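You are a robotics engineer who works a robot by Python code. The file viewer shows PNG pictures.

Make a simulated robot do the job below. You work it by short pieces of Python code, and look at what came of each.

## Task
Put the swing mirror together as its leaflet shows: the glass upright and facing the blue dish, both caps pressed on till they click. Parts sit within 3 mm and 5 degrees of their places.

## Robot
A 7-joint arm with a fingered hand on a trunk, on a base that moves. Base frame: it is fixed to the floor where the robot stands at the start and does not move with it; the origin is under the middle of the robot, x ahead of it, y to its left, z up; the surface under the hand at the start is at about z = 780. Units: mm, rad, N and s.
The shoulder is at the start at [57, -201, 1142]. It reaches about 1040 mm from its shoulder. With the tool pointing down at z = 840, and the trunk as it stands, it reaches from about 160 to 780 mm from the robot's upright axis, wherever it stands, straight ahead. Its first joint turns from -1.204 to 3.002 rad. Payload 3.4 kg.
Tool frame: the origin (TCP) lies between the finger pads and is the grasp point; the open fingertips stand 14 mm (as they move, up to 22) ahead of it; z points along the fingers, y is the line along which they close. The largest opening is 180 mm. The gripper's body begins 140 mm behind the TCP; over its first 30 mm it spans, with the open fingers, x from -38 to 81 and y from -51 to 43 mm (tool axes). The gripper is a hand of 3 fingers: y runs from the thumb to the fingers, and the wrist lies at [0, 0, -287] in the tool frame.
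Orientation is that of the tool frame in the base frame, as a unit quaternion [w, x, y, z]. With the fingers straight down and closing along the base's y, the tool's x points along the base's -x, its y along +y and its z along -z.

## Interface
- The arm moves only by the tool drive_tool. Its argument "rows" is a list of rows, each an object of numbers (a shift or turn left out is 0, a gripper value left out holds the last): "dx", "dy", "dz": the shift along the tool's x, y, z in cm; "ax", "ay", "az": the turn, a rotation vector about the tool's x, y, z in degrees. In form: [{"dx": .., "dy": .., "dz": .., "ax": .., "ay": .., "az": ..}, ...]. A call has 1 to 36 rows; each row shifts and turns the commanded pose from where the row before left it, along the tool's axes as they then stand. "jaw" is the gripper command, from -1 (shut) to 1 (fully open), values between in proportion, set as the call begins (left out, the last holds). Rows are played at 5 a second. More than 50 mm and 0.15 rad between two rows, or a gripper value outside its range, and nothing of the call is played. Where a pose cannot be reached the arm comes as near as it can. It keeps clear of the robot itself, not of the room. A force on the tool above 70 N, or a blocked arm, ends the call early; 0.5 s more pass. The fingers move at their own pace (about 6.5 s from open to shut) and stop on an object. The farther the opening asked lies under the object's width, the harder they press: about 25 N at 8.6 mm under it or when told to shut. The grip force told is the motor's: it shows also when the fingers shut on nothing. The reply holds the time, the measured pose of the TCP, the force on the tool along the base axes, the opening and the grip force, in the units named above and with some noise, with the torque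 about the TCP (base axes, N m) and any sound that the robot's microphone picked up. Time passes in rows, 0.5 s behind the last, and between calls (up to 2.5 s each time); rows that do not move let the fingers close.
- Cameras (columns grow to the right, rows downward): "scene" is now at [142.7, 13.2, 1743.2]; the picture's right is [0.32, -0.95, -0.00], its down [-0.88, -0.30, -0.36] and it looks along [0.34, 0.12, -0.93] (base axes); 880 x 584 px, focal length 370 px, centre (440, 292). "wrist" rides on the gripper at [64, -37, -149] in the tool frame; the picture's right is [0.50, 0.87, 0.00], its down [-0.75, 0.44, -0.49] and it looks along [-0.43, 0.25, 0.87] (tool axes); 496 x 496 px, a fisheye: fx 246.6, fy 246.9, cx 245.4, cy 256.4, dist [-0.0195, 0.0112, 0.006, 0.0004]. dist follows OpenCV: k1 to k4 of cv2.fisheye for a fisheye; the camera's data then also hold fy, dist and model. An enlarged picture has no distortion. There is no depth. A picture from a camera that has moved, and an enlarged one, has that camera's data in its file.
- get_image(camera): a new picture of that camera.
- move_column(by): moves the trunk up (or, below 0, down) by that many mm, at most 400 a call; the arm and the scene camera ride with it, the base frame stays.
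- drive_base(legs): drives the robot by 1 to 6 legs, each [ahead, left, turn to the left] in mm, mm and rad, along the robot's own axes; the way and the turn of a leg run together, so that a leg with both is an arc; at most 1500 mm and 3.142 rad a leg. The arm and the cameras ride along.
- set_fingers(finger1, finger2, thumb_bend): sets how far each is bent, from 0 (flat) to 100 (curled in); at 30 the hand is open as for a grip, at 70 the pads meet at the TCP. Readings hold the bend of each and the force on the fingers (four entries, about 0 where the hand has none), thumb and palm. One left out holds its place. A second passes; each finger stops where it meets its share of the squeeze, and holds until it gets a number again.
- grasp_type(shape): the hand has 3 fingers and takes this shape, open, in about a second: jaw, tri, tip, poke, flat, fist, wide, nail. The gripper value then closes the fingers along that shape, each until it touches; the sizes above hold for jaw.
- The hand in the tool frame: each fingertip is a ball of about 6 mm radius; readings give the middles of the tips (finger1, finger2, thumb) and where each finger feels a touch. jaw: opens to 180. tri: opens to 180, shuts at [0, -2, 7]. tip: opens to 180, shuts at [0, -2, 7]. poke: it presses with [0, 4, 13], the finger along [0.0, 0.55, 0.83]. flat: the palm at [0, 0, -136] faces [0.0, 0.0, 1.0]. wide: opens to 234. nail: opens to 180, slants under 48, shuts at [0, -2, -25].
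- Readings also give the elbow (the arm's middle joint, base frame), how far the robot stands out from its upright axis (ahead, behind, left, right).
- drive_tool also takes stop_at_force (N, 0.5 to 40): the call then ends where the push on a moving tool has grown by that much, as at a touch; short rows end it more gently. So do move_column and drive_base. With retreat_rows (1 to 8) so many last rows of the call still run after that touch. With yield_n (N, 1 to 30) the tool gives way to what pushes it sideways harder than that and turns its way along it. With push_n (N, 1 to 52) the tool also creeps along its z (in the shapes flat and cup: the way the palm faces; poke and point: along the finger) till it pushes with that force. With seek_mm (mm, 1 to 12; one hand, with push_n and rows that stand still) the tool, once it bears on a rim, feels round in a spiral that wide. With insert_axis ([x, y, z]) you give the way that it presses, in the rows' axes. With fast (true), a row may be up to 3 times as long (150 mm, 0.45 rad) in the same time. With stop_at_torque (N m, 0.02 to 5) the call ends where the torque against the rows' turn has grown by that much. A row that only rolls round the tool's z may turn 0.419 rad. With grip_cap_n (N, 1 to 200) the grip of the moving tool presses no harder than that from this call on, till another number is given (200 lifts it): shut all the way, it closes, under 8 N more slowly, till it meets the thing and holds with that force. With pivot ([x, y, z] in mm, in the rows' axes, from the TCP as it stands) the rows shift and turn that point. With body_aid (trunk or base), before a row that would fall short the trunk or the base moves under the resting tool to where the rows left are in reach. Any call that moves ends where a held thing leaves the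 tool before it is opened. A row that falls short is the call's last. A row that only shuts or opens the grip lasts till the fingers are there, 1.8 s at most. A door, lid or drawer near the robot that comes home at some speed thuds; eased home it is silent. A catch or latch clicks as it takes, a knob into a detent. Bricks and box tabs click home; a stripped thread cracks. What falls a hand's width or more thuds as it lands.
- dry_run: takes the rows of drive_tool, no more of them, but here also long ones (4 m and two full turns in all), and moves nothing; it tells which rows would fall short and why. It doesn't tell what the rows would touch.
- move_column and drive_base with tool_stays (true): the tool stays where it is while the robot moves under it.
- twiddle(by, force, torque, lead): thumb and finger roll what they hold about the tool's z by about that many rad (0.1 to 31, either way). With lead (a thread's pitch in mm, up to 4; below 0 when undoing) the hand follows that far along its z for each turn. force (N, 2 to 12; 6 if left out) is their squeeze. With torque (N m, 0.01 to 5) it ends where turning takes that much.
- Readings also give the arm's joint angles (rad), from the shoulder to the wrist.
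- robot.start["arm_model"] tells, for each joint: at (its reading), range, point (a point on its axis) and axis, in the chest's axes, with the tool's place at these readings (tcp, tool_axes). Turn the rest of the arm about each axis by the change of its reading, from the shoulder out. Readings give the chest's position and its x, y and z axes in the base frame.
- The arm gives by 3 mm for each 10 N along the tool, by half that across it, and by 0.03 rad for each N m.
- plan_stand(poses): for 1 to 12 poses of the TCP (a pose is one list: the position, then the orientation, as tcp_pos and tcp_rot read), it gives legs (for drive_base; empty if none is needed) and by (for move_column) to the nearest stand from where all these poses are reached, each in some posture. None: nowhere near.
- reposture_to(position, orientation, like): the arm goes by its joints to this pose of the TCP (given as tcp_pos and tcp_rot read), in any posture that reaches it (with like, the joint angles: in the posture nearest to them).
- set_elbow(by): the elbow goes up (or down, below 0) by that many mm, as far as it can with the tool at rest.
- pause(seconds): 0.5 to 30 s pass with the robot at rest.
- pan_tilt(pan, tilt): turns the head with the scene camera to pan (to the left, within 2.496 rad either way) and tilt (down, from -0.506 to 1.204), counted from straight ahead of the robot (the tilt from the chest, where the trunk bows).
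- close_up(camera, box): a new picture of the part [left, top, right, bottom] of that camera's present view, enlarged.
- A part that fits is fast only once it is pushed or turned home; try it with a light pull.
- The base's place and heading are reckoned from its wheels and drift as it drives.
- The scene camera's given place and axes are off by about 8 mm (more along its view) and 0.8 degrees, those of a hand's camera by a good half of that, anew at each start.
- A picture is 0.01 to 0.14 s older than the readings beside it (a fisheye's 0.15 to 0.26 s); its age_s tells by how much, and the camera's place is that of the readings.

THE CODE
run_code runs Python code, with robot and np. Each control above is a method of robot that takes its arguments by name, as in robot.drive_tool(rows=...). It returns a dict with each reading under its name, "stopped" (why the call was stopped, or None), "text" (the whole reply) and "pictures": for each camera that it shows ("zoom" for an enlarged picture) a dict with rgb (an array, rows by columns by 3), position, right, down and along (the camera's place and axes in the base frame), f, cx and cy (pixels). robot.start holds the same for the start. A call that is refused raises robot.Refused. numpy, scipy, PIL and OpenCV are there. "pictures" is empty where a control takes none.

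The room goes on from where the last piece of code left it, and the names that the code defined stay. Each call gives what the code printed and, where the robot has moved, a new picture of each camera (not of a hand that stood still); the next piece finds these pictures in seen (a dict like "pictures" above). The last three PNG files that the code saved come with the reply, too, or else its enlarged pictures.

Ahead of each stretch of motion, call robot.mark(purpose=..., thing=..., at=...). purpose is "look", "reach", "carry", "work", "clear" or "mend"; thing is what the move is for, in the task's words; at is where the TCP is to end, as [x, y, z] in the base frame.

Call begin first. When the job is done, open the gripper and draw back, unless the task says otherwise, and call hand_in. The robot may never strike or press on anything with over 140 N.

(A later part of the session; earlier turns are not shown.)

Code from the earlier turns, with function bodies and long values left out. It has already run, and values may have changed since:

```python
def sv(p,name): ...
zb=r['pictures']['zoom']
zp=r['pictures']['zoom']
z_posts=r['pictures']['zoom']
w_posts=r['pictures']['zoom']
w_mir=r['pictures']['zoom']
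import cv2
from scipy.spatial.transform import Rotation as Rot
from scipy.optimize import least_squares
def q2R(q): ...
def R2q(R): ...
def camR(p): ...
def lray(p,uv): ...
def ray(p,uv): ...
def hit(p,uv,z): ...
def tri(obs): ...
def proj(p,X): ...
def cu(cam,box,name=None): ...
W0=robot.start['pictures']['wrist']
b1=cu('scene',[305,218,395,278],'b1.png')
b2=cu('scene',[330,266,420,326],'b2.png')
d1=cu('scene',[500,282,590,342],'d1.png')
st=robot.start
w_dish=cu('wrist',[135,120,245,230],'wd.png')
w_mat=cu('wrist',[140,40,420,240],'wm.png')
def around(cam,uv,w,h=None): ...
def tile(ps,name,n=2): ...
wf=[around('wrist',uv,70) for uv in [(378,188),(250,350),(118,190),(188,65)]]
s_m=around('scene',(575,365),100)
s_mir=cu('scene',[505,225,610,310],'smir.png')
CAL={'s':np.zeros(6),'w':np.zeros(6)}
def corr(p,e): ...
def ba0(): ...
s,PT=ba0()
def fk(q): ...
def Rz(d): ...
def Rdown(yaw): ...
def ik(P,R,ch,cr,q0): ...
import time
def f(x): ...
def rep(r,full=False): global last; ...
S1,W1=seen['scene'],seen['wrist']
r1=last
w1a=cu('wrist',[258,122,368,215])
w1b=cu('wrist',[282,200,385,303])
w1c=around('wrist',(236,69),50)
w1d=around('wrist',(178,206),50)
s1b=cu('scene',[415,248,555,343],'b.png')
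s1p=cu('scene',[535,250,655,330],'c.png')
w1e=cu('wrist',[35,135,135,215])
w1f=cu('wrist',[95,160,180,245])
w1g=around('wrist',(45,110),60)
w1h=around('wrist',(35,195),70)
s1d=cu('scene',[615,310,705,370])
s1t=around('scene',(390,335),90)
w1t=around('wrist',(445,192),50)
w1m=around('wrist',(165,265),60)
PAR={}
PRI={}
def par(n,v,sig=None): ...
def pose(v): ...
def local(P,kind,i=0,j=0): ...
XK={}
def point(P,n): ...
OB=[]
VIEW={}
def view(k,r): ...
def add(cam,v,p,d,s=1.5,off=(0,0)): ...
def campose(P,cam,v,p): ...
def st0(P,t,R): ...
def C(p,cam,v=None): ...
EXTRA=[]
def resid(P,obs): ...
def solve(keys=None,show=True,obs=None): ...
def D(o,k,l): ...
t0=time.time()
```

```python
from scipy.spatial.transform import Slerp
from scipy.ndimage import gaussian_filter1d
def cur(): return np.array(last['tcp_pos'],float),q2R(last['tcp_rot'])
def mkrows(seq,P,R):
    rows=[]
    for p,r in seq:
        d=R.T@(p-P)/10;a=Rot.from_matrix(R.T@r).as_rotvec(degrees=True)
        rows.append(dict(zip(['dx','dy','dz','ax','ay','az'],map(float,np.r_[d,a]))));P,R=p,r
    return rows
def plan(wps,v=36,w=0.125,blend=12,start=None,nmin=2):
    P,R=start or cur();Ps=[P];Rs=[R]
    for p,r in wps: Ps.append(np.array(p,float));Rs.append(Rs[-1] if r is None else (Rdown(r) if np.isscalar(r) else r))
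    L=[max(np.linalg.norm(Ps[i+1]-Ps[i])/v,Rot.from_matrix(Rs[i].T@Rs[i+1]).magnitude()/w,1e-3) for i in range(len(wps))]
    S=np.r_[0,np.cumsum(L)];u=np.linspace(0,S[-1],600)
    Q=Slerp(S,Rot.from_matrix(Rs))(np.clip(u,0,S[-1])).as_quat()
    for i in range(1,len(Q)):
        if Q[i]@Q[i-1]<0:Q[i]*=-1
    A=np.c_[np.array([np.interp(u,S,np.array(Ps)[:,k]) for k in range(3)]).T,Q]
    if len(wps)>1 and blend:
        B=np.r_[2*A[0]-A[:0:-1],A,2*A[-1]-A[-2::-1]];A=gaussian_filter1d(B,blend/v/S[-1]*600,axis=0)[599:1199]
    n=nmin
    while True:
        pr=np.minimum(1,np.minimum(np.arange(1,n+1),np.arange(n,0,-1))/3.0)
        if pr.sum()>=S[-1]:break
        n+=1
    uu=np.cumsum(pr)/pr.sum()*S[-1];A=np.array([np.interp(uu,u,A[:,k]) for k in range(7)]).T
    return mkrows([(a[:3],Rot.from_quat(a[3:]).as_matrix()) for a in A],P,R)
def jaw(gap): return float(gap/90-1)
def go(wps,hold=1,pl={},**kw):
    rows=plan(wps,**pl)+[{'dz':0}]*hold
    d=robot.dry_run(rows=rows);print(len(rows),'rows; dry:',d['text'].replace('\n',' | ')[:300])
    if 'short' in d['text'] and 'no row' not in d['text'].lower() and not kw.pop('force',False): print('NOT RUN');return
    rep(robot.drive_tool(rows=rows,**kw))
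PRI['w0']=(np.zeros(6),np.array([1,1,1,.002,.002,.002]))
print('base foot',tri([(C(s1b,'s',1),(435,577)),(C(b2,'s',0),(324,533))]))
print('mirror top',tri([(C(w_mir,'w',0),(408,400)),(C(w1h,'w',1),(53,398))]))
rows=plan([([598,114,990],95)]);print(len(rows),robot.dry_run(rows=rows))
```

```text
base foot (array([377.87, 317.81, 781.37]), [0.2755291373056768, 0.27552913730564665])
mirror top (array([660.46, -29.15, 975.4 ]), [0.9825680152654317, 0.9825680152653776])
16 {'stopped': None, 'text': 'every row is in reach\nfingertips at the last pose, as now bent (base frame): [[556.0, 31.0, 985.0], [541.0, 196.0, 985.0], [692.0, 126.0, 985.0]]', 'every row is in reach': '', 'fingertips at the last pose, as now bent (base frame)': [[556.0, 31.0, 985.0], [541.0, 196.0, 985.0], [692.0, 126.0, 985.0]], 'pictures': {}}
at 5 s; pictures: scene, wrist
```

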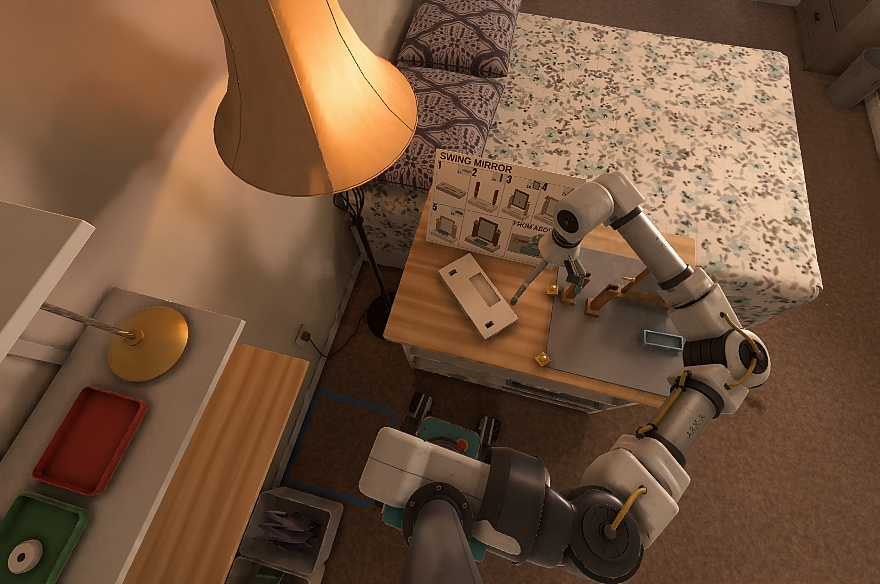

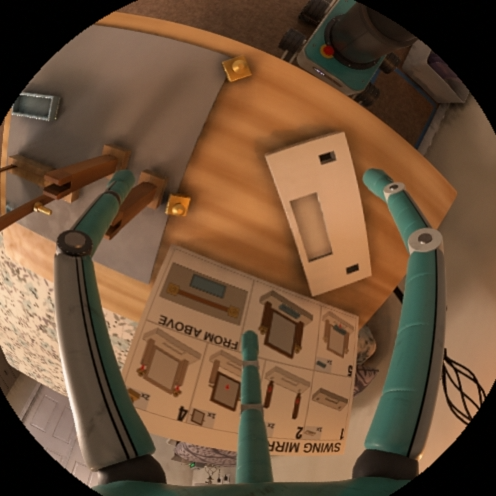

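```python
def go(wps,hold=1,pl={},**kw):
    rows=plan(wps,**pl)+[{'dz':0}]*hold
    d=robot.dry_run(rows=rows)
    if 'every row is in reach' not in d['text']: print('NOT RUN',d['text']);return False
    print(len(rows),'rows');rep(robot.drive_tool(rows=rows,**kw));return last['stopped'] is None
robot.mark(purpose='reach',thing='first post',at=[598,114,880])
go([([598,114,990],95)],hold=2,jaw=jaw(64))
```

```text
18 rows
t 9.4 stop None P [596.2, 118.8, 991.7] ypr [94.78  0.41 -0.06] F [0.1, -0.6, -0.1] T [-0.02, 0.02, 0.04] gap 63.5 gf 0.2
   q [1.487, 0.75, -1.339, 1.398, -1.689, 1.714, 0.546] chest [10.0, 324.5, 1262.5] tips [[33.6, 18.6, 7.0], [-32.8, 19.4, 6.9], [0.4, -38.7, 7.0]] ff [0.1, 0.0, 0.1, 0.0, 0.0, 0.0] bend [56.0, 56.0, 56.0]
   > mean force: [0.01, 0.06, 0.06]
   > joints allow a turn about the tool's z of: [2.443, -3.491]
at 9 s; pictures: scene, wrist
```

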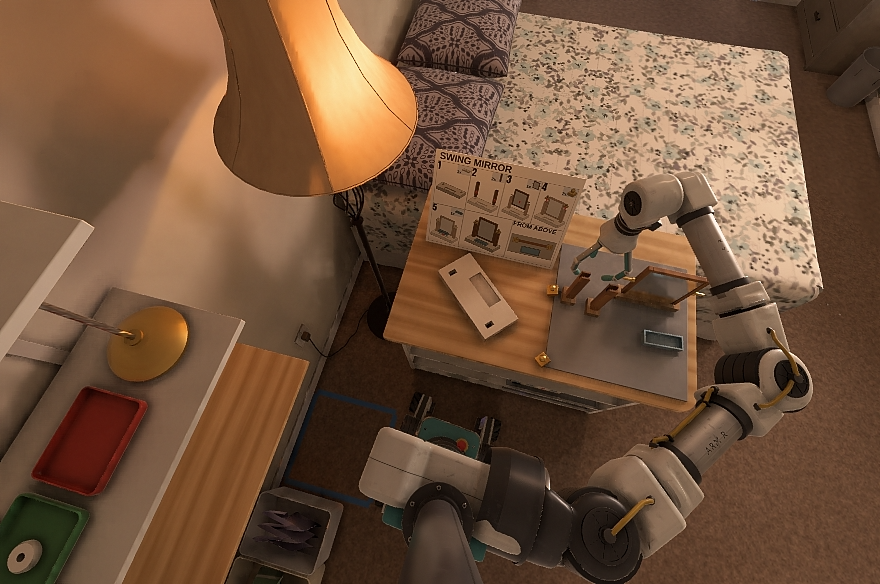

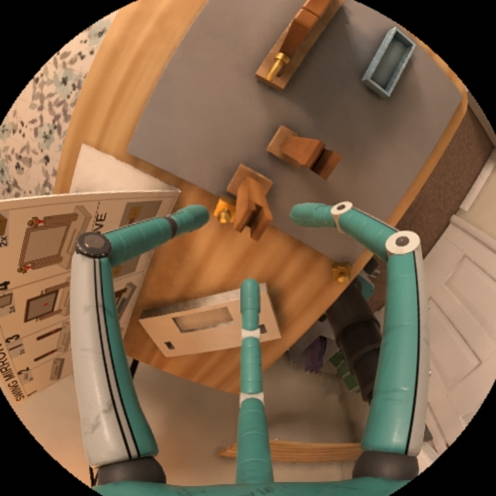

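```python
view(2,last);S2,W2=seen['scene'],seen['wrist']
print(VIEW[2][1].T@(W2['position']-VIEW[2][0]),Rot.from_matrix(VIEW[2][1].T@camR(W2)).as_rotvec(degrees=True))
def marks(p,cam,v,names,lab=False):
    im=np.ascontiguousarray(p['rgb']).astype(np.uint8).copy();q=C(p,cam,v);out={}
    for n in names:
        X=VIEW[v][0]+VIEW[v][1]@VIEW[v][2][n[1]] if n[0]=='tip' else point(PAR,n)
        uv=proj(q,X)
        if 0<uv[0]<im.shape[1] and 0<uv[1]<im.shape[0]:
            out[n]=uv.round().astype(int).tolist()
            cv2.circle(im,(int(uv[0]*16-8),int(uv[1]*16-8)),7*16,(0,255,0),1,cv2.LINE_AA,4)
    return im,out
def N4(o,k): return [(o,k,i,j) for i in(-1,1) for j in(-1,1)]
BASEN=N4('base','out')+N4('base','hN')+N4('base','hF')+N4('base','rec')
TIPS=[('tip',i) for i in range(3)]
ALL=BASEN+N4('A','sh')+N4('A','sl')+N4('B','sh')+N4('B','sl')+N4('dish','rim')+N4('c1','ct')+N4('c2','ct')+[('c1','knob'),('c2','knob'),'mat11','mat00','pinL','pinR']+TIPS
def showm(ps,cam,v,names,fn,n=2):
    ims=[]
    for k,p in enumerate(ps):
        im,o=marks(p,cam,v,names);ims.append(p['rgb']);W,H=(500,500) if cam=='w' else (880,584)
        print(k,{a:(b[0]+W*(k%n),b[1]+H*(k//n)) for a,b in o.items()})
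    tile(ims,fn,n)
w2=[around('wrist',(243,202),90),around('wrist',(303,155),85),around('wrist',(388,62),80),cu('wrist',[130,270,290,370])]
showm(w2,'w',2,ALL,'a.png')
w2b=[around('wrist',(252,245),130),around('wrist',(285,50),80),around('wrist',(341,272),45),around('wrist',(135,155),45)]
showm(w2b,'w',2,N4('c1','ct')+[('c1','knob'),'mat11','pinL']+TIPS,'b.png')
s2=[cu('scene',[535,245,650,322]),cu('scene',[610,250,725,326])];showm(s2,'s',2,TIPS+['pinL','pinR'],'c.png',1)
```

```text
[  64.32  -37.82 -148.6 ] [-26.86 -15.52  58.55]
0 {('B', 'sh', -1, -1): (352, 139), ('B', 'sh', -1, 1): (307, 220), ('B', 'sh', 1, -1): (274, 95), ('B', 'sh', 1, 1): (231, 178), ('B', 'sl', -1, -1): (394, 275), ('B', 'sl', -1, 1): (327, 385), ('B', 'sl', 1, -1): (281, 212), ('B', 'sl', 1, 1): (217, 328), ('c2', 'ct', -1, -1): (241, 274), ('c2', 'ct', -1, 1): (202, 354), ('c2', 'ct', 1, -1): (135, 229), ('c2', 'ct', 1, 1): (101, 313), ('c2', 'knob'): (154, 344), ('tip', 2): (32, 322)}
1 {('A', 'sh', -1, -1): (734, 207), ('A', 'sh', -1, 1): (684, 287), ('A', 'sh', 1, -1): (667, 160), ('A', 'sh', 1, 1): (618, 243), ('A', 'sl', -1, -1): (884, 228), ('A', 'sl', -1, 1): (801, 348), ('A', 'sl', 1, -1): (784, 157), ('A', 'sl', 1, 1): (704, 283), ('B', 'sh', -1, -1): (529, 413)}
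2 {('dish', 'rim', -1, -1): (222, 678), ('dish', 'rim', -1, 1): (90, 874), ('dish', 'rim', 1, -1): (180, 631), ('dish', 'rim', 1, 1): (52, 844), 'mat00': (320, 798)}
3 {('base', 'out', -1, -1): (968, 772), ('base', 'out', -1, 1): (632, 842), ('base', 'out', 1, -1): (927, 641), ('base', 'out', 1, 1): (552, 730), ('base', 'hN', -1, -1): (929, 756), ('base', 'hN', -1, 1): (908, 760), ('base', 'hN', 1, -1): (920, 730), ('base', 'hN', 1, 1): (899, 735), ('base', 'hF', -1, -1): (664, 813), ('base', 'hF', -1, 1): (645, 817), ('base', 'hF', 1, -1): (649, 790), ('base', 'hF', 1, 1): (630, 794), ('base', 'rec', -1, -1): (839, 728), ('base', 'rec', -1, 1): (686, 762), ('base', 'rec', 1, -1): (818, 679), ('base', 'rec', 1, 1): (659, 717), ('tip', 1): (881, 625)}
0 {('tip', 0): (423, 134), ('tip', 1): (243, 394), ('tip', 2): (59, 137)}
1 {'pinL': (664, 435)}
2 {('c1', 'ct', -1, -1): (333, 671), ('c1', 'ct', -1, 1): (335, 773), ('c1', 'ct', 1, -1): (177, 688), ('c1', 'ct', 1, 1): (185, 787), ('c1', 'knob'): (274, 806)}
3 {'mat11': (689, 696)}
0 {('tip', 0): (519, 251), ('tip', 1): (322, 210), ('tip', 2): (437, 85), 'pinL': (678, 249)}
1 {'pinL': (106, 798), 'pinR': (725, 931)}
at 9 s; pictures: a.png, b.png, c.png
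```

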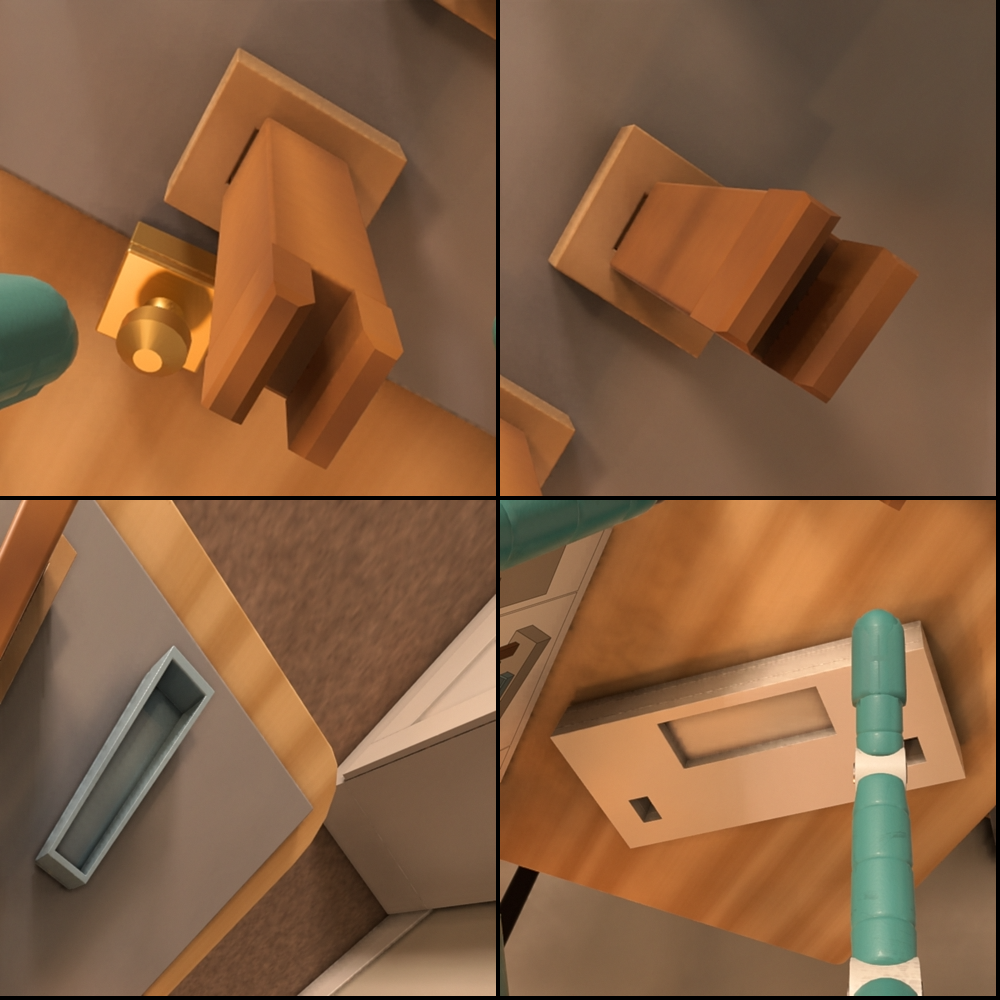

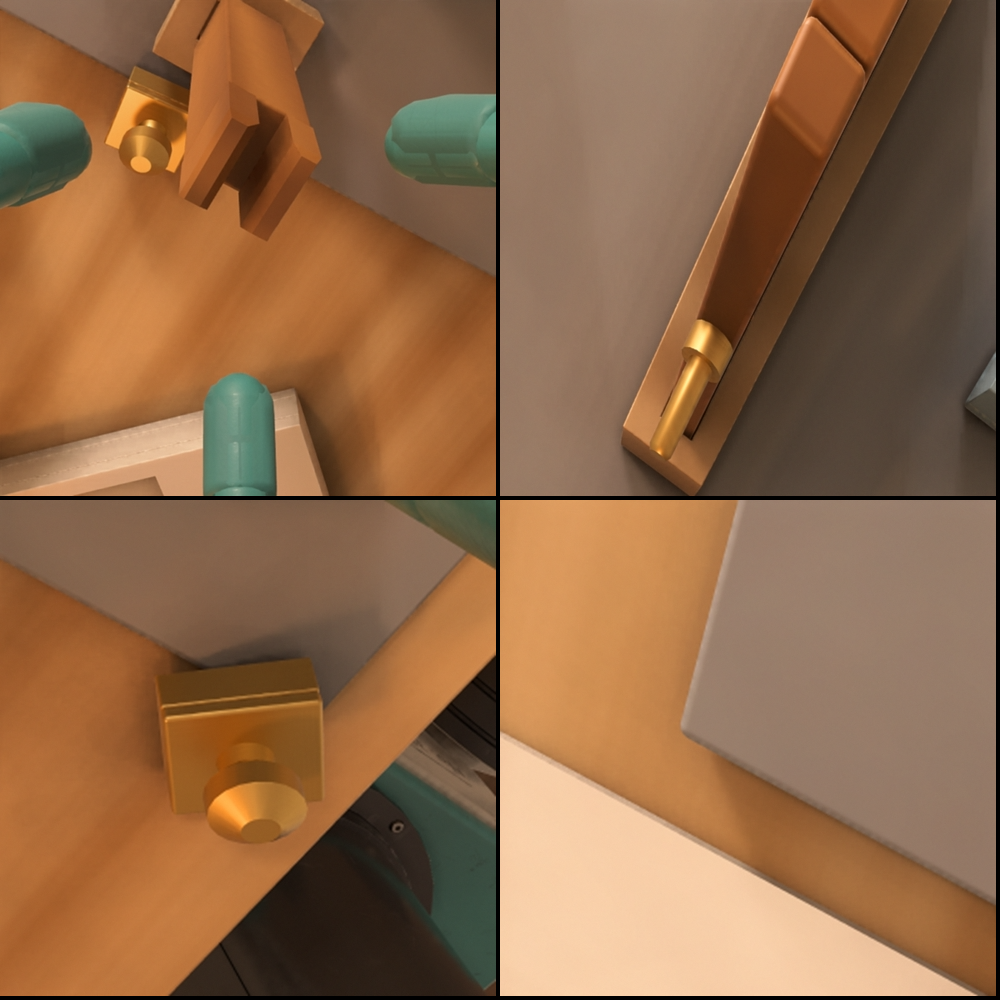

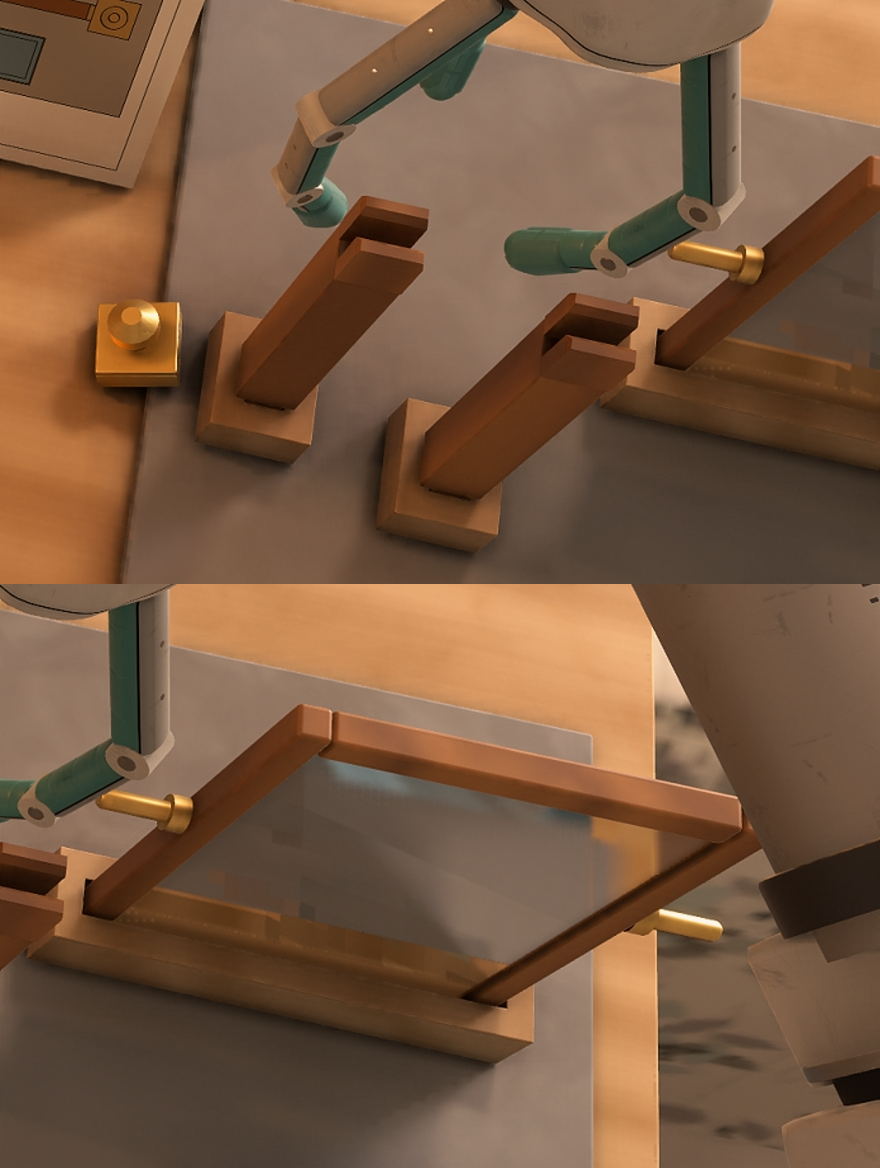

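```python
def addt(cam,v,ps,ds,s=1.5,n=2):
    W,H=(500,500) if cam=='w' else (880,584)
    for k,(p,d) in enumerate(zip(ps,ds)):
        if d: add(cam,v,p,d,s,off=(W*(k%n),H*(k//n)))
addt('w',2,w2,[{**D('B','sh',{(1,-1):(268,117),(-1,-1):(349,163)}),**D('B','sl',{(1,-1):(273,243),(-1,-1):(388,307)}),**D('c2','ct',{(1,-1):(129,250),(1,1):(96,329),(-1,1):(197,372)}),('c2','knob'):(147,361)},
 {**D('A','sh',{(1,-1):(657,183),(1,1):(610,262)}),**D('A','sl',{(1,-1):(769,189),(1,1):(691,314)})},
 {**D('dish','rim',{(-1,-1):(214,692),(-1,1):(84,884),(1,-1):(174,646),(1,1):(47,850)}),'mat00':(313,807)},
 {**D('base','out',{(-1,-1):(966,777),(-1,1):(632,849),(1,1):(551,738)}),**D('base','hF',{(-1,-1):(662,820),(-1,1):(643,824),(1,-1):(647,796),(1,1):(628,801)}),**D('base','rec',{(-1,-1):(836,734),(-1,1):(684,769),(1,-1):(816,686),(1,1):(657,724)})}])
add('w',2,w2b[0],{('tip',0):(415,143),('tip',1):(239,402),('tip',2):(60,146)},5)
addt('w',2,w2b,[{},{'pinL':(660,454)},{**D('c1','ct',{(-1,-1):(323,701),(1,-1):(165,716),(1,1):(174,812),(-1,1):(324,799)}),('c1','knob'):(261,830)},{'mat11':(681,730)}],2.5)
add('s',2,s2[0],{('tip',0):(522,250),('tip',1):(327,208),('tip',2):(441,82)},4)
addt('s',2,s2,[{**D('B','sh',{(-1,1):(235,394),(-1,-1):(294,409),(1,1):(242,345)}),**D('A','sh',{(-1,1):(420,484),(-1,-1):(477,500),(1,1):(426,432)}),**D('B','sl',{(-1,1):(334,277),(-1,-1):(402,294)}),('c2','knob'):(132,316),'hA00':(475,551),'hB00':(291,463)},{'pinL':(102,799),'pinR':(720,931)}],2,n=1)
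PAR['psh']=np.r_[PAR['psh'],.3];PRI['psh']=(np.array([12,12,120,148,.3]),np.array([5,5,30,30,.5]))
_l=local
def local(P,kind,i=0,j=0):
    p=P['psh']
    if kind=='sl': return [i*(p[0]+p[4]),j*(p[1]+p[4]),p[2]]
    return _l(P,kind,i,j)
for k in 'AB': par(k,np.r_[PAR[k],0,0],[99,99,99,99,.4,.4])
solve()
print('top',tri([(C(w2[0],'w',2),(396,360)),(C(s2[0],'s',2),(423,262))]),tri([(C(w2[0],'w',2),(202,405)),(C(s2[0],'s',2),(364,196))]))
print([PAR['w%d'%k]*[1,1,1,57,57,57] for k in range(3)])
```

```text
cost 70.8 n 400 bad [('w', 1, ('B', 'sl', 1, 1), [-2.6, 4.9]), ('w', 2, ('B', 'sh', -1, -1), [-3.6, -0.3])]
s [  3.44 -12.8   19.95   1.11  -0.14  -0.34] +- [2.15 2.39 2.86 0.13 0.1  0.19]
w [-0.93 -0.88  1.6   0.19 -0.19  0.24] +- [0.59 0.54 0.92 0.08 0.11 0.17]
stand0 [-0.91  1.42  0.  ] +- [1.17 1.39 0.  ]
base [484.45 396.53 814.02 -38.74] +- [0.93 0.87 1.23 0.2 ]
bsh [128.61 -35.41  82.8   99.09  12.39   7.32  30.02  73.23  55.34] +- [0.44 0.27 0.38 0.34 0.12 0.12 0.26 0.34 0.24]
A [579.5   41.33 813.23   4.96  -0.04   0.08] +- [0.63 0.62 1.23 0.5  0.14 0.13]
B [592.41 117.22 813.2    5.38  -0.01   0.11] +- [0.47 0.44 1.21 0.51 0.14 0.12]
psh [ 11.23  11.42 115.17 148.     0.3 ] +- [ 0.14  0.13  0.7  30.    0.13]
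dish [ 544.47 -166.11  811.4     8.35] +- [1.24 1.34 1.31 0.24]
dsh [20.61 54.27] +- [0.16 0.25]
c1 [376.97 146.93 802.67  50.7   -1.12 -15.94] +- [0.87 0.87 1.36 0.46 0.82 0.83]
c2 [597.67 167.89 802.4   10.14  -2.97 -20.9 ] +- [0.41 0.39 1.24 0.47 0.69 0.82]
csh [15.46 15.53 20.85] +- [0.12 0.14 0.55]
mat11 [776.39 172.78 789.87] +- [0.96 0.83 1.49]
mat00 [ 398.51 -258.25  789.94] +- [1.67 1.9  1.48]
pinL [651.96   3.71 894.85] +- [0.89 0.8  1.22]
pinR [ 672.54 -215.33  894.9 ] +- [1.71 1.57 1.31]
hA00 [556.48  20.2  792.56] +- [1.06 0.84 2.09]
hB00 [569.57  96.02 791.99] +- [0.91 0.64 1.91]
hM00 [ 649.71 -196.92  793.52] +- [26.01 10.65 48.87]
top (array([582.76, 105.46, 953.1 ]), [0.3411838215873154, 0.3411838215873137]) (array([602.96, 129.6 , 950.64]), [0.08540222356450673, 0.08540222356436444])
[array([-2.15,  0.33, -0.61, -0.09, -0.07,  0.02]), array([ 0.35,  0.22,  0.03, -0.  ,  0.02, -0.  ]), array([-0.18, -0.26,  0.02,  0.03, -0.01,  0.  ])]
at 9 s; pictures: none, as the robot has not moved
```

```python
yA=5.1
gA=np.array([PAR['A'][0]+4*np.cos(np.radians(yA)),PAR['A'][1]+4*np.sin(np.radians(yA)),895])
robot.mark(purpose='reach',thing='first post',at=gA.tolist())
go([([gA[0],gA[1],986],90+yA),(gA,90+yA)],hold=1,pl=dict(blend=7,v=26))
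view(3,last)
w3=[around('wrist',(250,230),170),around('wrist',(250,185),80)]
showm(w3,'w',3,N4('A','sh')+N4('A','sl')+TIPS,'a.png')
```

```text
10 rows
t 11.7 stop None P [582.5, 42.5, 895.2] ypr [95.27 -0.25  0.23] F [0.3, -0.9, -0.8] T [-0.04, 0.0, -0.01] gap 63.5 gf 0.1
   q [1.33, 0.895, -1.356, 1.401, -1.737, 1.55, 0.398] chest [9.4, 324.0, 1263.2] tips [[33.6, 18.6, 7.0], [-32.8, 19.4, 6.9], [0.4, -38.7, 7.0]] ff [0.1, 0.1, 0.0, 0.0, 0.1, 0.0] bend [56.0, 56.0, 56.0]
   > joints allow a turn about the tool's z of: [2.618, -3.316]
0 {('A', 'sh', -1, -1): (287, 196), ('A', 'sh', -1, 1): (255, 247), ('A', 'sh', 1, -1): (234, 166), ('A', 'sh', 1, 1): (203, 219), ('A', 'sl', -1, -1): (330, 365), ('A', 'sl', -1, 1): (271, 441), ('A', 'sl', 1, -1): (235, 317), ('A', 'sl', 1, 1): (180, 399), ('tip', 0): (368, 225), ('tip', 1): (239, 411), ('tip', 2): (106, 226)}
1 {('A', 'sh', -1, -1): (834, 384), ('A', 'sh', -1, 1): (766, 491), ('A', 'sh', 1, -1): (721, 319), ('A', 'sh', 1, 1): (656, 431)}
at 12 s; pictures: scene, wrist, a.png
```

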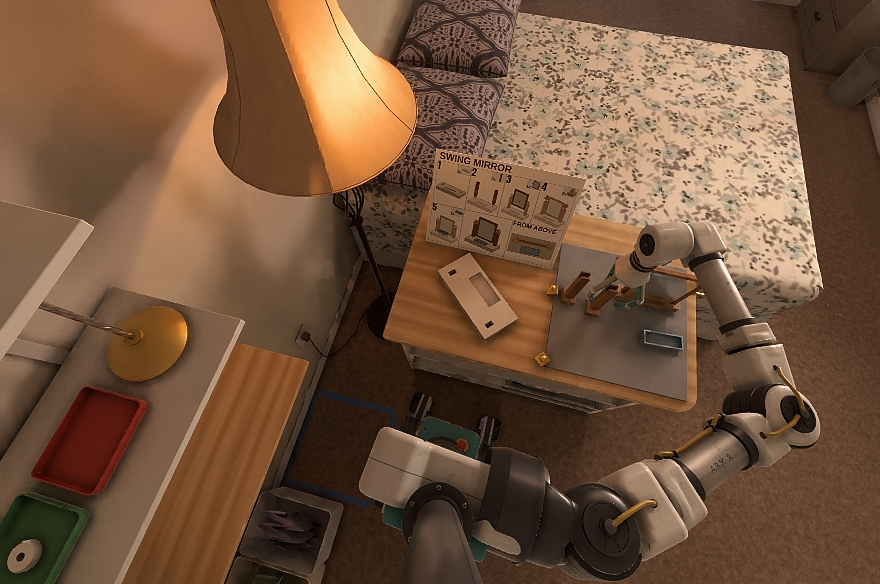

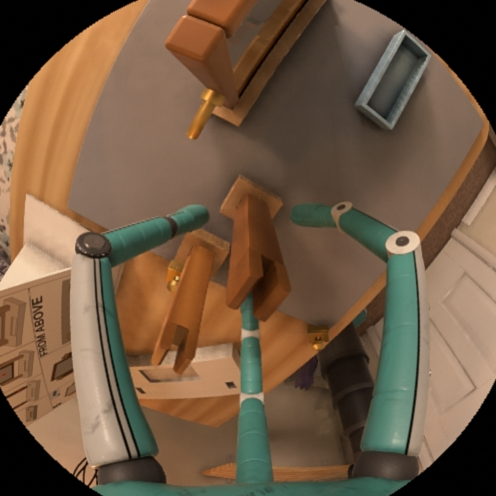

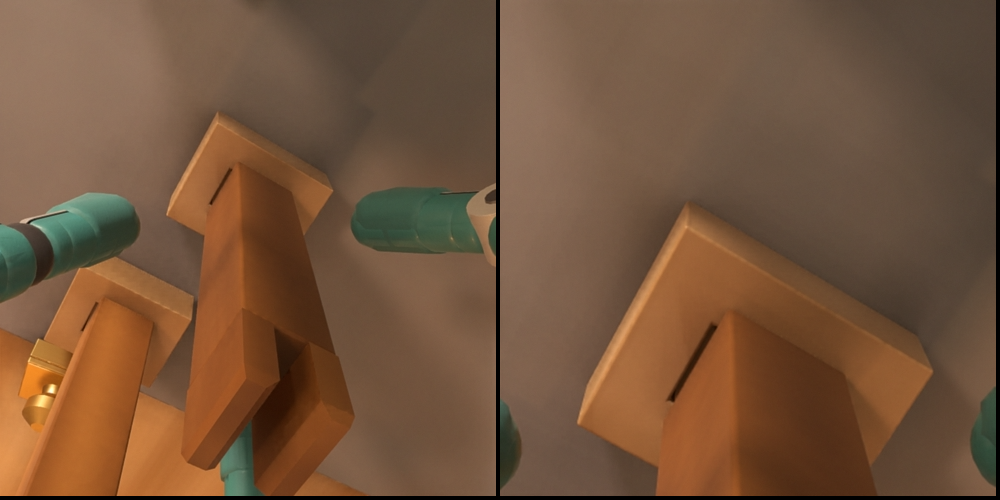

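```python
w3o=w3
w3=[around('wrist',(250,230),170),around('wrist',(393,80),100),around('wrist',(205,80),130),around('wrist',(185,300),150)]
print(w3o[0]['position'],w3[0]['position'],seen['wrist']['position'])
for p in (w3o[0],w3[0]): print(VIEW[3][1].T@(p['position']-VIEW[3][0]),Rot.from_matrix(VIEW[3][1].T@camR(p)).as_rotvec(degrees=True))
showm(w3,'w',3,N4('A','sh')+N4('A','sl')+N4('dish','rim')+['pinL']+N4('B','sh')+N4('B','sl'),'a.png')
print(robot.dry_run(rows=[{'dz':0}])['text'])
```

```text
[ 626.3  -19.6 1042.8] [ 626.3  -19.6 1042.8] [ 626.3  -19.6 1042.8]
[  65.2   -37.32 -148.04] [-26.62 -15.37  58.6 ]
[  65.2   -37.32 -148.04] [-26.62 -15.37  58.6 ]
0 {('A', 'sh', -1, -1): (287, 196), ('A', 'sh', -1, 1): (255, 247), ('A', 'sh', 1, -1): (234, 166), ('A', 'sh', 1, 1): (203, 219), ('A', 'sl', -1, -1): (330, 365), ('A', 'sl', -1, 1): (271, 441), ('A', 'sl', 1, -1): (235, 317), ('A', 'sl', 1, 1): (180, 399), ('B', 'sh', -1, -1): (149, 326), ('B', 'sh', -1, 1): (126, 367), ('B', 'sh', 1, -1): (99, 302), ('B', 'sh', 1, 1): (77, 344)}
1 {('dish', 'rim', -1, -1): (760, 202), ('dish', 'rim', -1, 1): (587, 439), ('dish', 'rim', 1, -1): (707, 138), ('dish', 'rim', 1, 1): (538, 403)}
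2 {'pinL': (259, 979)}
3 {('A', 'sh', -1, 1): (975, 510), ('A', 'sl', -1, 1): (992, 714), ('A', 'sl', 1, -1): (954, 584), ('A', 'sl', 1, 1): (897, 670), ('B', 'sh', -1, -1): (865, 593), ('B', 'sh', -1, 1): (840, 636), ('B', 'sh', 1, -1): (812, 568), ('B', 'sh', 1, 1): (789, 613), ('B', 'sl', -1, -1): (812, 825), ('B', 'sl', -1, 1): (775, 882), ('B', 'sl', 1, -1): (721, 791), ('B', 'sl', 1, 1): (688, 851)}
every row is in reach
fingertips at the last pose, as now bent (base frame): [[568.0, 6.0, 888.0], [562.0, 72.0, 888.0], [622.0, 45.0, 888.0]]
at 12 s; pictures: scene, wrist, a.png
```

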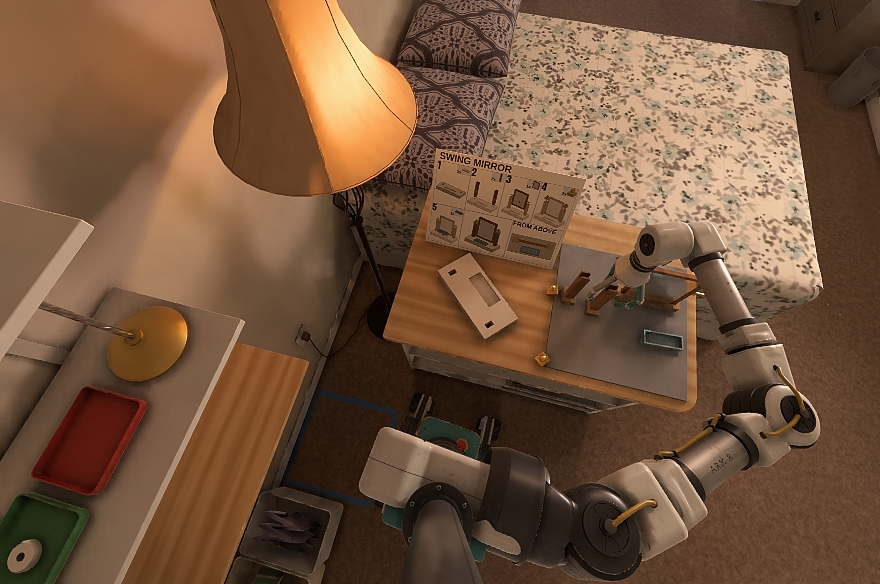

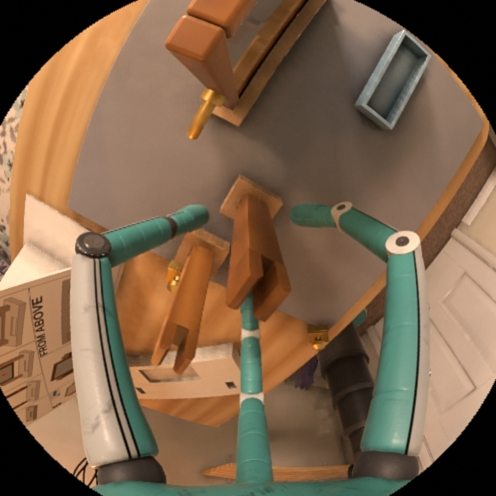

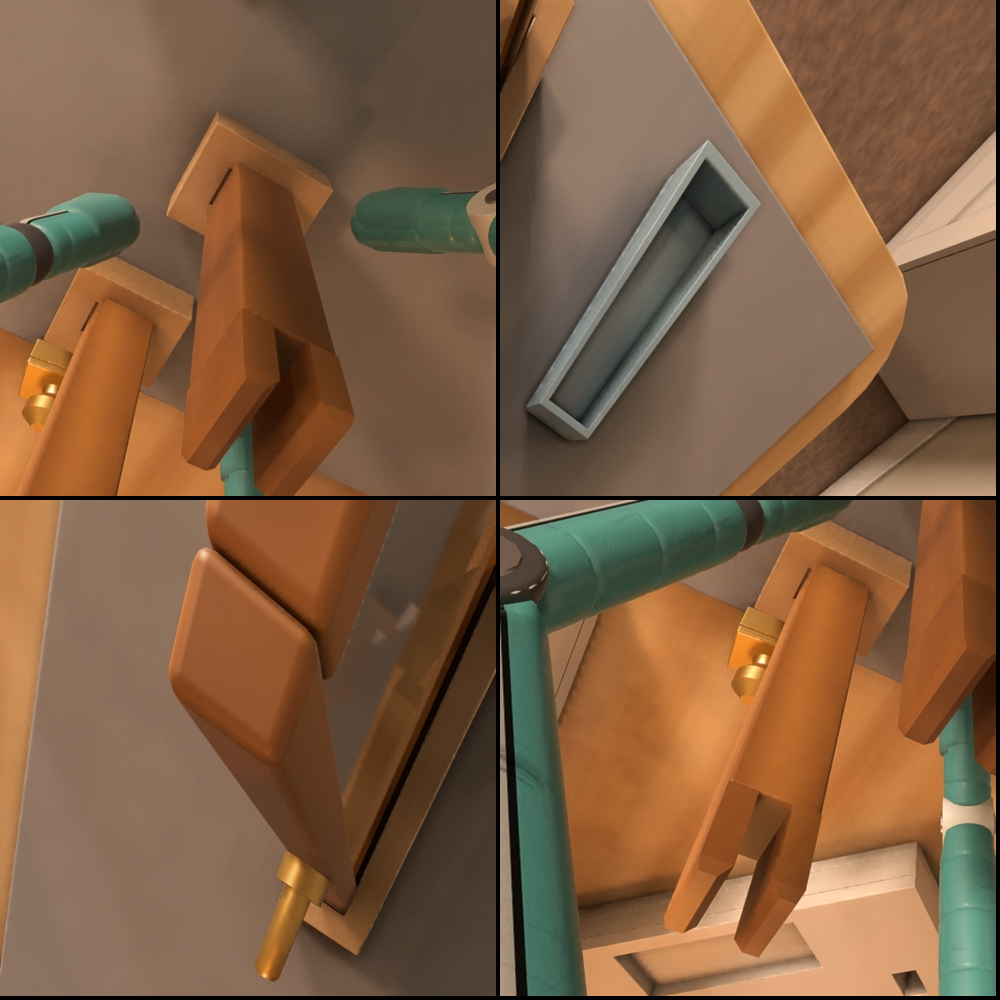

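```python
addt('w',3,w3,[{**D('A','sh',{(1,-1):(239,162),(-1,-1):(292,192)}),**D('A','sl',{(1,-1):(243,308),(-1,-1):(338,356)}),**D('B','sh',{(1,-1):(105,298),(-1,-1):(155,321)})},
 {**D('dish','rim',{(-1,-1):(760,204),(-1,1):(587,439),(1,-1):(708,140),(1,1):(539,402)}),'mat00':(873,348)},{'pinL':(267,974)},
 {**D('B','sh',{(1,-1):(819,564),(-1,-1):(871,588)}),**D('B','sl',{(1,-1):(731,780),(-1,-1):(822,815)}),**D('base','rec',{(1,1):(614,956),(1,-1):(794,922),(-1,-1):(822,964)}),**D('base','out',{(1,-1):(916,887)})}])
solve()
P,R=cur();print('post in tool',R.T@(PAR['A'][:3]+[0,0,75]-P))
print([PAR['w%d'%k]*[1,1,1,57,57,57] for k in range(4)])
```

```text
cost 93.7 n 440 bad [('w', 1, ('B', 'sl', 1, 1), [-1.7, 5.3]), ('w', 3, ('base', 'rec', -1, -1), [0.8, 4.0])]
s [ -1.07 -13.25  13.04   1.09  -0.03  -0.18] +- [2.05 2.35 2.47 0.13 0.1  0.18]
w [-0.7  -0.9  -0.19  0.17 -0.24  0.39] +- [0.62 0.56 0.89 0.08 0.11 0.17]
stand0 [-2.32 -1.08  0.  ] +- [1.15 1.26 0.  ]
base [484.15 398.55 812.03 -38.93] +- [0.94 0.83 1.14 0.19]
bsh [129.75 -35.74  83.57  99.95  12.5    7.38  30.35  73.93  55.82] +- [0.39 0.26 0.35 0.29 0.11 0.12 0.26 0.31 0.22]
A [578.89  39.93 811.47   4.89  -0.02   0.07] +- [0.59 0.54 1.09 0.44 0.12 0.11]
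B [592.05 116.43 811.47   5.23   0.07   0.07] +- [0.44 0.43 1.09 0.47 0.12 0.12]
psh [ 11.35  11.51 116.07 148.     0.33] +- [ 0.12  0.12  0.56 30.    0.12]
dish [ 542.96 -169.35  809.34    8.14] +- [1.19 1.11 1.17 0.23]
dsh [20.82 54.8 ] +- [0.15 0.22]
c1 [375.01 147.04 801.08  50.54  -1.1  -15.97] +- [0.82 0.86 1.28 0.46 0.83 0.83]
c2 [597.61 167.52 800.55   9.98  -2.92 -20.88] +- [0.41 0.41 1.16 0.47 0.7  0.82]
csh [15.6  15.66 21.03] +- [0.11 0.14 0.55]
mat11 [778.11 172.01 787.45] +- [0.83 0.83 1.35]
mat00 [ 395.35 -261.99  787.45] +- [1.61 1.61 1.32]
pinL [652.2    1.44 893.21] +- [0.73 0.65 1.06]
pinR [ 672.36 -219.54  893.25] +- [1.6  1.33 1.17]
hA00 [555.66  18.64 790.41] +- [1.05 0.77 2.05]
hB00 [569.07  95.09 789.92] +- [0.9  0.62 1.85]
hM00 [ 646.7  -199.86  795.87] +- [24.92 10.31 46.85]
post in tool [2.27 3.8  8.74]
[array([-2.11,  0.33, -0.14, -0.06, -0.07,  0.02]), array([0.74, 0.1 , 0.36, 0.03, 0.03, 0.01]), array([ 0.1 , -0.67,  0.25,  0.06,  0.01,  0.02]), array([-0.64,  0.37, -1.08, -0.08, -0.03, -0.04])]
at 12 s; pictures: none, as the robot has not moved
```

```python
WP={0:W0,1:W1,2:W2,3:w3[0]}
def toolcam():
    ks=[k for k in WP if k!=0]
    t=np.mean([VIEW[k][1].T@(WP[k]['position']-VIEW[k][0]) for k in ks],0);R=Rot.from_matrix([VIEW[k][1].T@camR(WP[k]) for k in ks]).mean().as_matrix()
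    e=PAR['w'];return t+R@e[:3],R@Rot.from_rotvec(e[3:]).as_matrix()
def toolpose(v):
    t,R=campose(PAR,'w',v,WP[v]);tc,Rc=toolcam();Rt=R@Rc.T;return t-Rt@tc,Rt
def CT(p):
    q=dict(p);t,R=toolcam();q['position']=t;q['right'],q['down'],q['along']=R.T;return q
Pt,Rt=toolpose(3);loc=Rt.T@(PAR['A'][:3]+[0,0,75]-Pt);print(Pt,loc,toolcam()[0])
robot.mark(purpose='reach',thing='first post',at=[583,40.5,895])
rows=[{'dx':float(loc[0])/20,'dy':float(loc[1]-4.2)/20}]*2+[{'dz':0}]*10
rep(robot.drive_tool(rows=rows,jaw=-1))
view(4,last);w4=[around('wrist',(250,230),170)];WP[4]=w4[0]
showm(w4,'w',4,N4('A','sh')+N4('A','sl')+TIPS,'a.png',1)
s4=around('scene',(608,297),90);sv(s4,'b.png')
```

```text
[582.95  41.91 895.67] [1.63 4.2  9.21] [  64.91  -38.75 -148.35]
t 16.5 stop None P [584.1, 39.1, 893.7] ypr [95.27 -0.25  0.23] F [2.1, 0.7, 0.8] T [0.02, 0.0, 0.01] gap 15.7 gf 24.9
   q [1.33, 0.899, -1.356, 1.401, -1.737, 1.548, 0.394] chest [9.7, 324.0, 1263.2] tips [[14.9, 5.3, 5.7], [-14.5, 5.2, 6.8], [0.2, -2.4, 4.6]] ff [27.5, 27.6, 0.0, 0.0, 5.3, 0.0] bend [66.0, 66.0, 69.0]
   > mean force: [1.11, 0.07, -0.01]
   > touch: [[12.6, 4.8, 5.9], [-11.8, 4.4, 5.1], [-0.4, 0.7, 3.9]]
   > joints allow a turn about the tool's z of: [2.618, -3.316]
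0 {('A', 'sh', -1, -1): (289, 199), ('A', 'sh', -1, 1): (258, 249), ('A', 'sh', 1, -1): (237, 169), ('A', 'sh', 1, 1): (206, 222), ('A', 'sl', -1, -1): (334, 368), ('A', 'sl', -1, 1): (276, 443), ('A', 'sl', 1, -1): (240, 320), ('A', 'sl', 1, 1): (186, 402), ('tip', 0): (285, 255), ('tip', 1): (230, 338), ('tip', 2): (232, 288)}
at 17 s; pictures: scene, wrist, a.png, b.png
```

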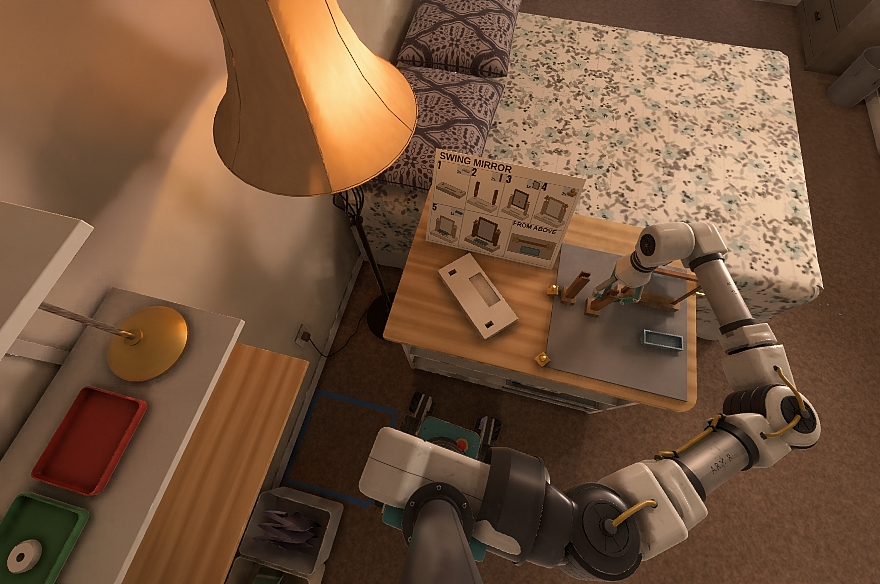

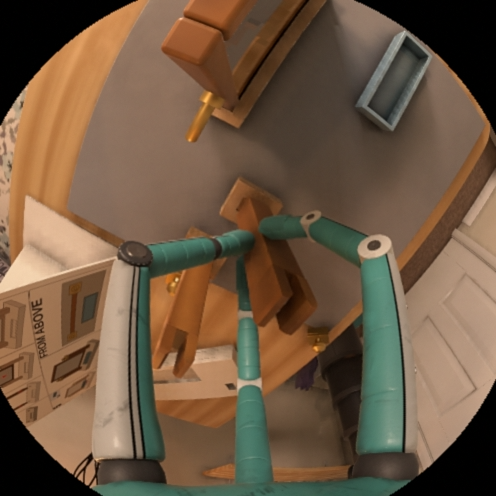

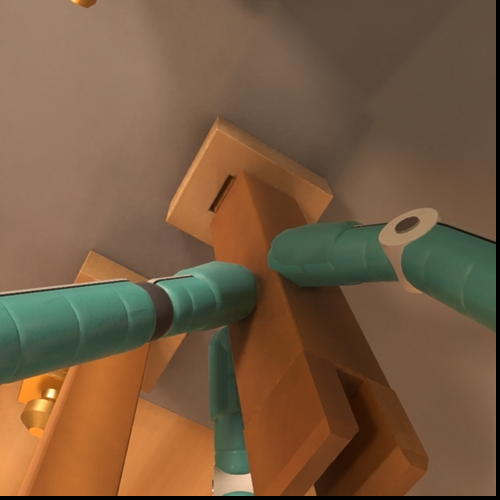

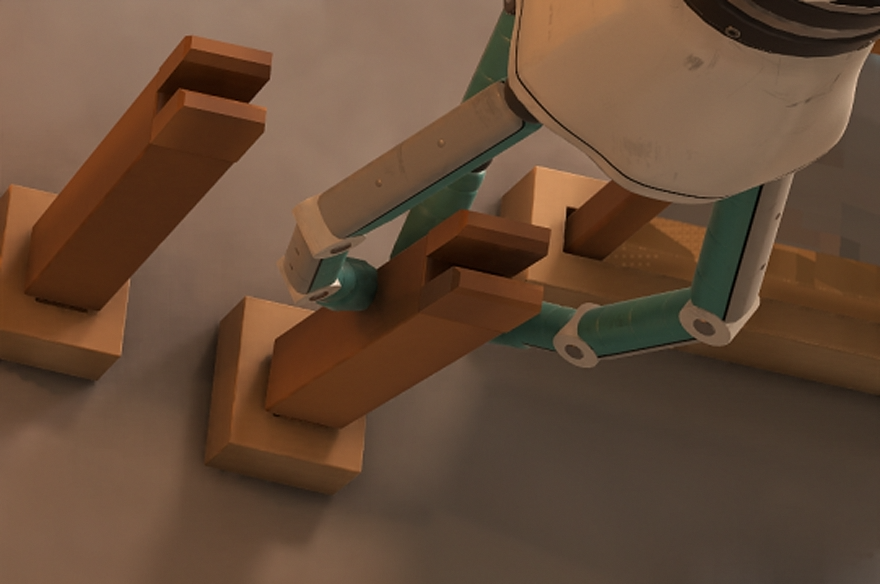

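```python
par('A4',PAR['A'].copy())
add('w',4,w4[0],{**D('A4','sh',{(1,-1):(246,170),(-1,-1):(297,203)}),**D('A4','sl',{(1,-1):(303,349),(-1,-1):(391,389)})})
add('s',4,s4,{**D('A4','sh',{(-1,1):(266,410),(-1,-1):(338,429),(1,1):(275,342)}),**D('A4','sl',{(-1,1):(419,311),(-1,-1):(505,333),(1,1):(426,236)}),**D('B','sh',{(-1,1):(24,293),(-1,-1):(100,311)}),**D('B','sl',{(-1,1):(149,143),(-1,-1):(236,163)})},2)
solve(['A4','w4','s4'])
def inhand(o,v):
    Pt,Rt=toolpose(v);t,R=pose(PAR[o]);return Rt.T@(t-Pt),Rt.T@R
hp,hR=inhand('A4',4);print(hp,hR)
def toolfor(t,R,h):
    Rt=R@h[1].T;return np.array(t)-Rt@h[0],Rt
def basept(x,y,z=0):
    t,R=pose(PAR['base']);return t+R@np.array([x,y,z])
print(basept(0,-100),basept(0,100),toolfor(basept(0,-100,50),Rz(PAR['base'][3]),(hp,hR)))
```

```text
cost 77.9 n 468 bad [('w', 1, ('B', 'sl', 1, 1), [-1.7, 5.3]), ('w', 3, ('base', 'rec', -1, -1), [0.8, 4.0])]
A4 [577.02  38.85 813.42   4.2   -5.76   0.87] +- [0.42 0.4  0.53 0.7  0.2  0.19]
[ 0.54  6.7  80.43] [[ 0.02 -1.    0.  ]
 [-0.99 -0.02  0.1 ]
 [-0.1  -0.01 -0.99]]
[421.31 320.76 812.03] [546.99 476.34 812.03] (array([433.64, 312.28, 941.34]), array([[-0.61, -0.79, -0.08],
       [-0.79,  0.61,  0.06],
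       [ 0.  ,  0.1 , -0.99]]))
at 17 s; pictures: none, as the robot has not moved
```

```python
P,R=cur();ax=pose(PAR['A4'])[1][:,2]
Pg,Rg=toolfor(basept(0,-100,0),Rz(PAR['base'][3]),(hp,hR))
robot.mark(purpose='carry',thing='first post',at=Pg.tolist())
go([(P+ax*25+[1,0,0],R),(P+ax*25+[-2,2,50],R)],hold=0,pl=dict(v=20,blend=5))
view(5,last);w5=[around('wrist',(250,230),170)]
s5=around('scene',(612,292),90);sv(s5,'b.png');sv(w5[0],'a.png')
```

```text
6 rows
t 18.2 stop None P [577.5, 41.4, 970.9] ypr [95.27 -0.25  0.07] F [0.9, 0.0, -1.0] T [0.0, -0.02, 0.02] gap 16.1 gf 25.1
   q [1.445, 0.915, -1.344, 1.443, -1.679, 1.665, 0.421] chest [9.4, 324.0, 1263.5] tips [[14.9, 5.3, 5.7], [-14.9, 6.4, 5.4], [0.2, -2.4, 4.6]] ff [28.1, 28.3, 0.1, 0.0, 4.3, 0.1] bend [66.0, 66.0, 69.0]
   > touch: [[11.2, 5.0, 5.9], [-11.9, 6.2, 6.3], [0.1, 0.8, 3.1]]
   > joints allow a turn about the tool's z of: [2.618, -3.316]
at 18 s; pictures: scene, wrist, b.png, a.png
```

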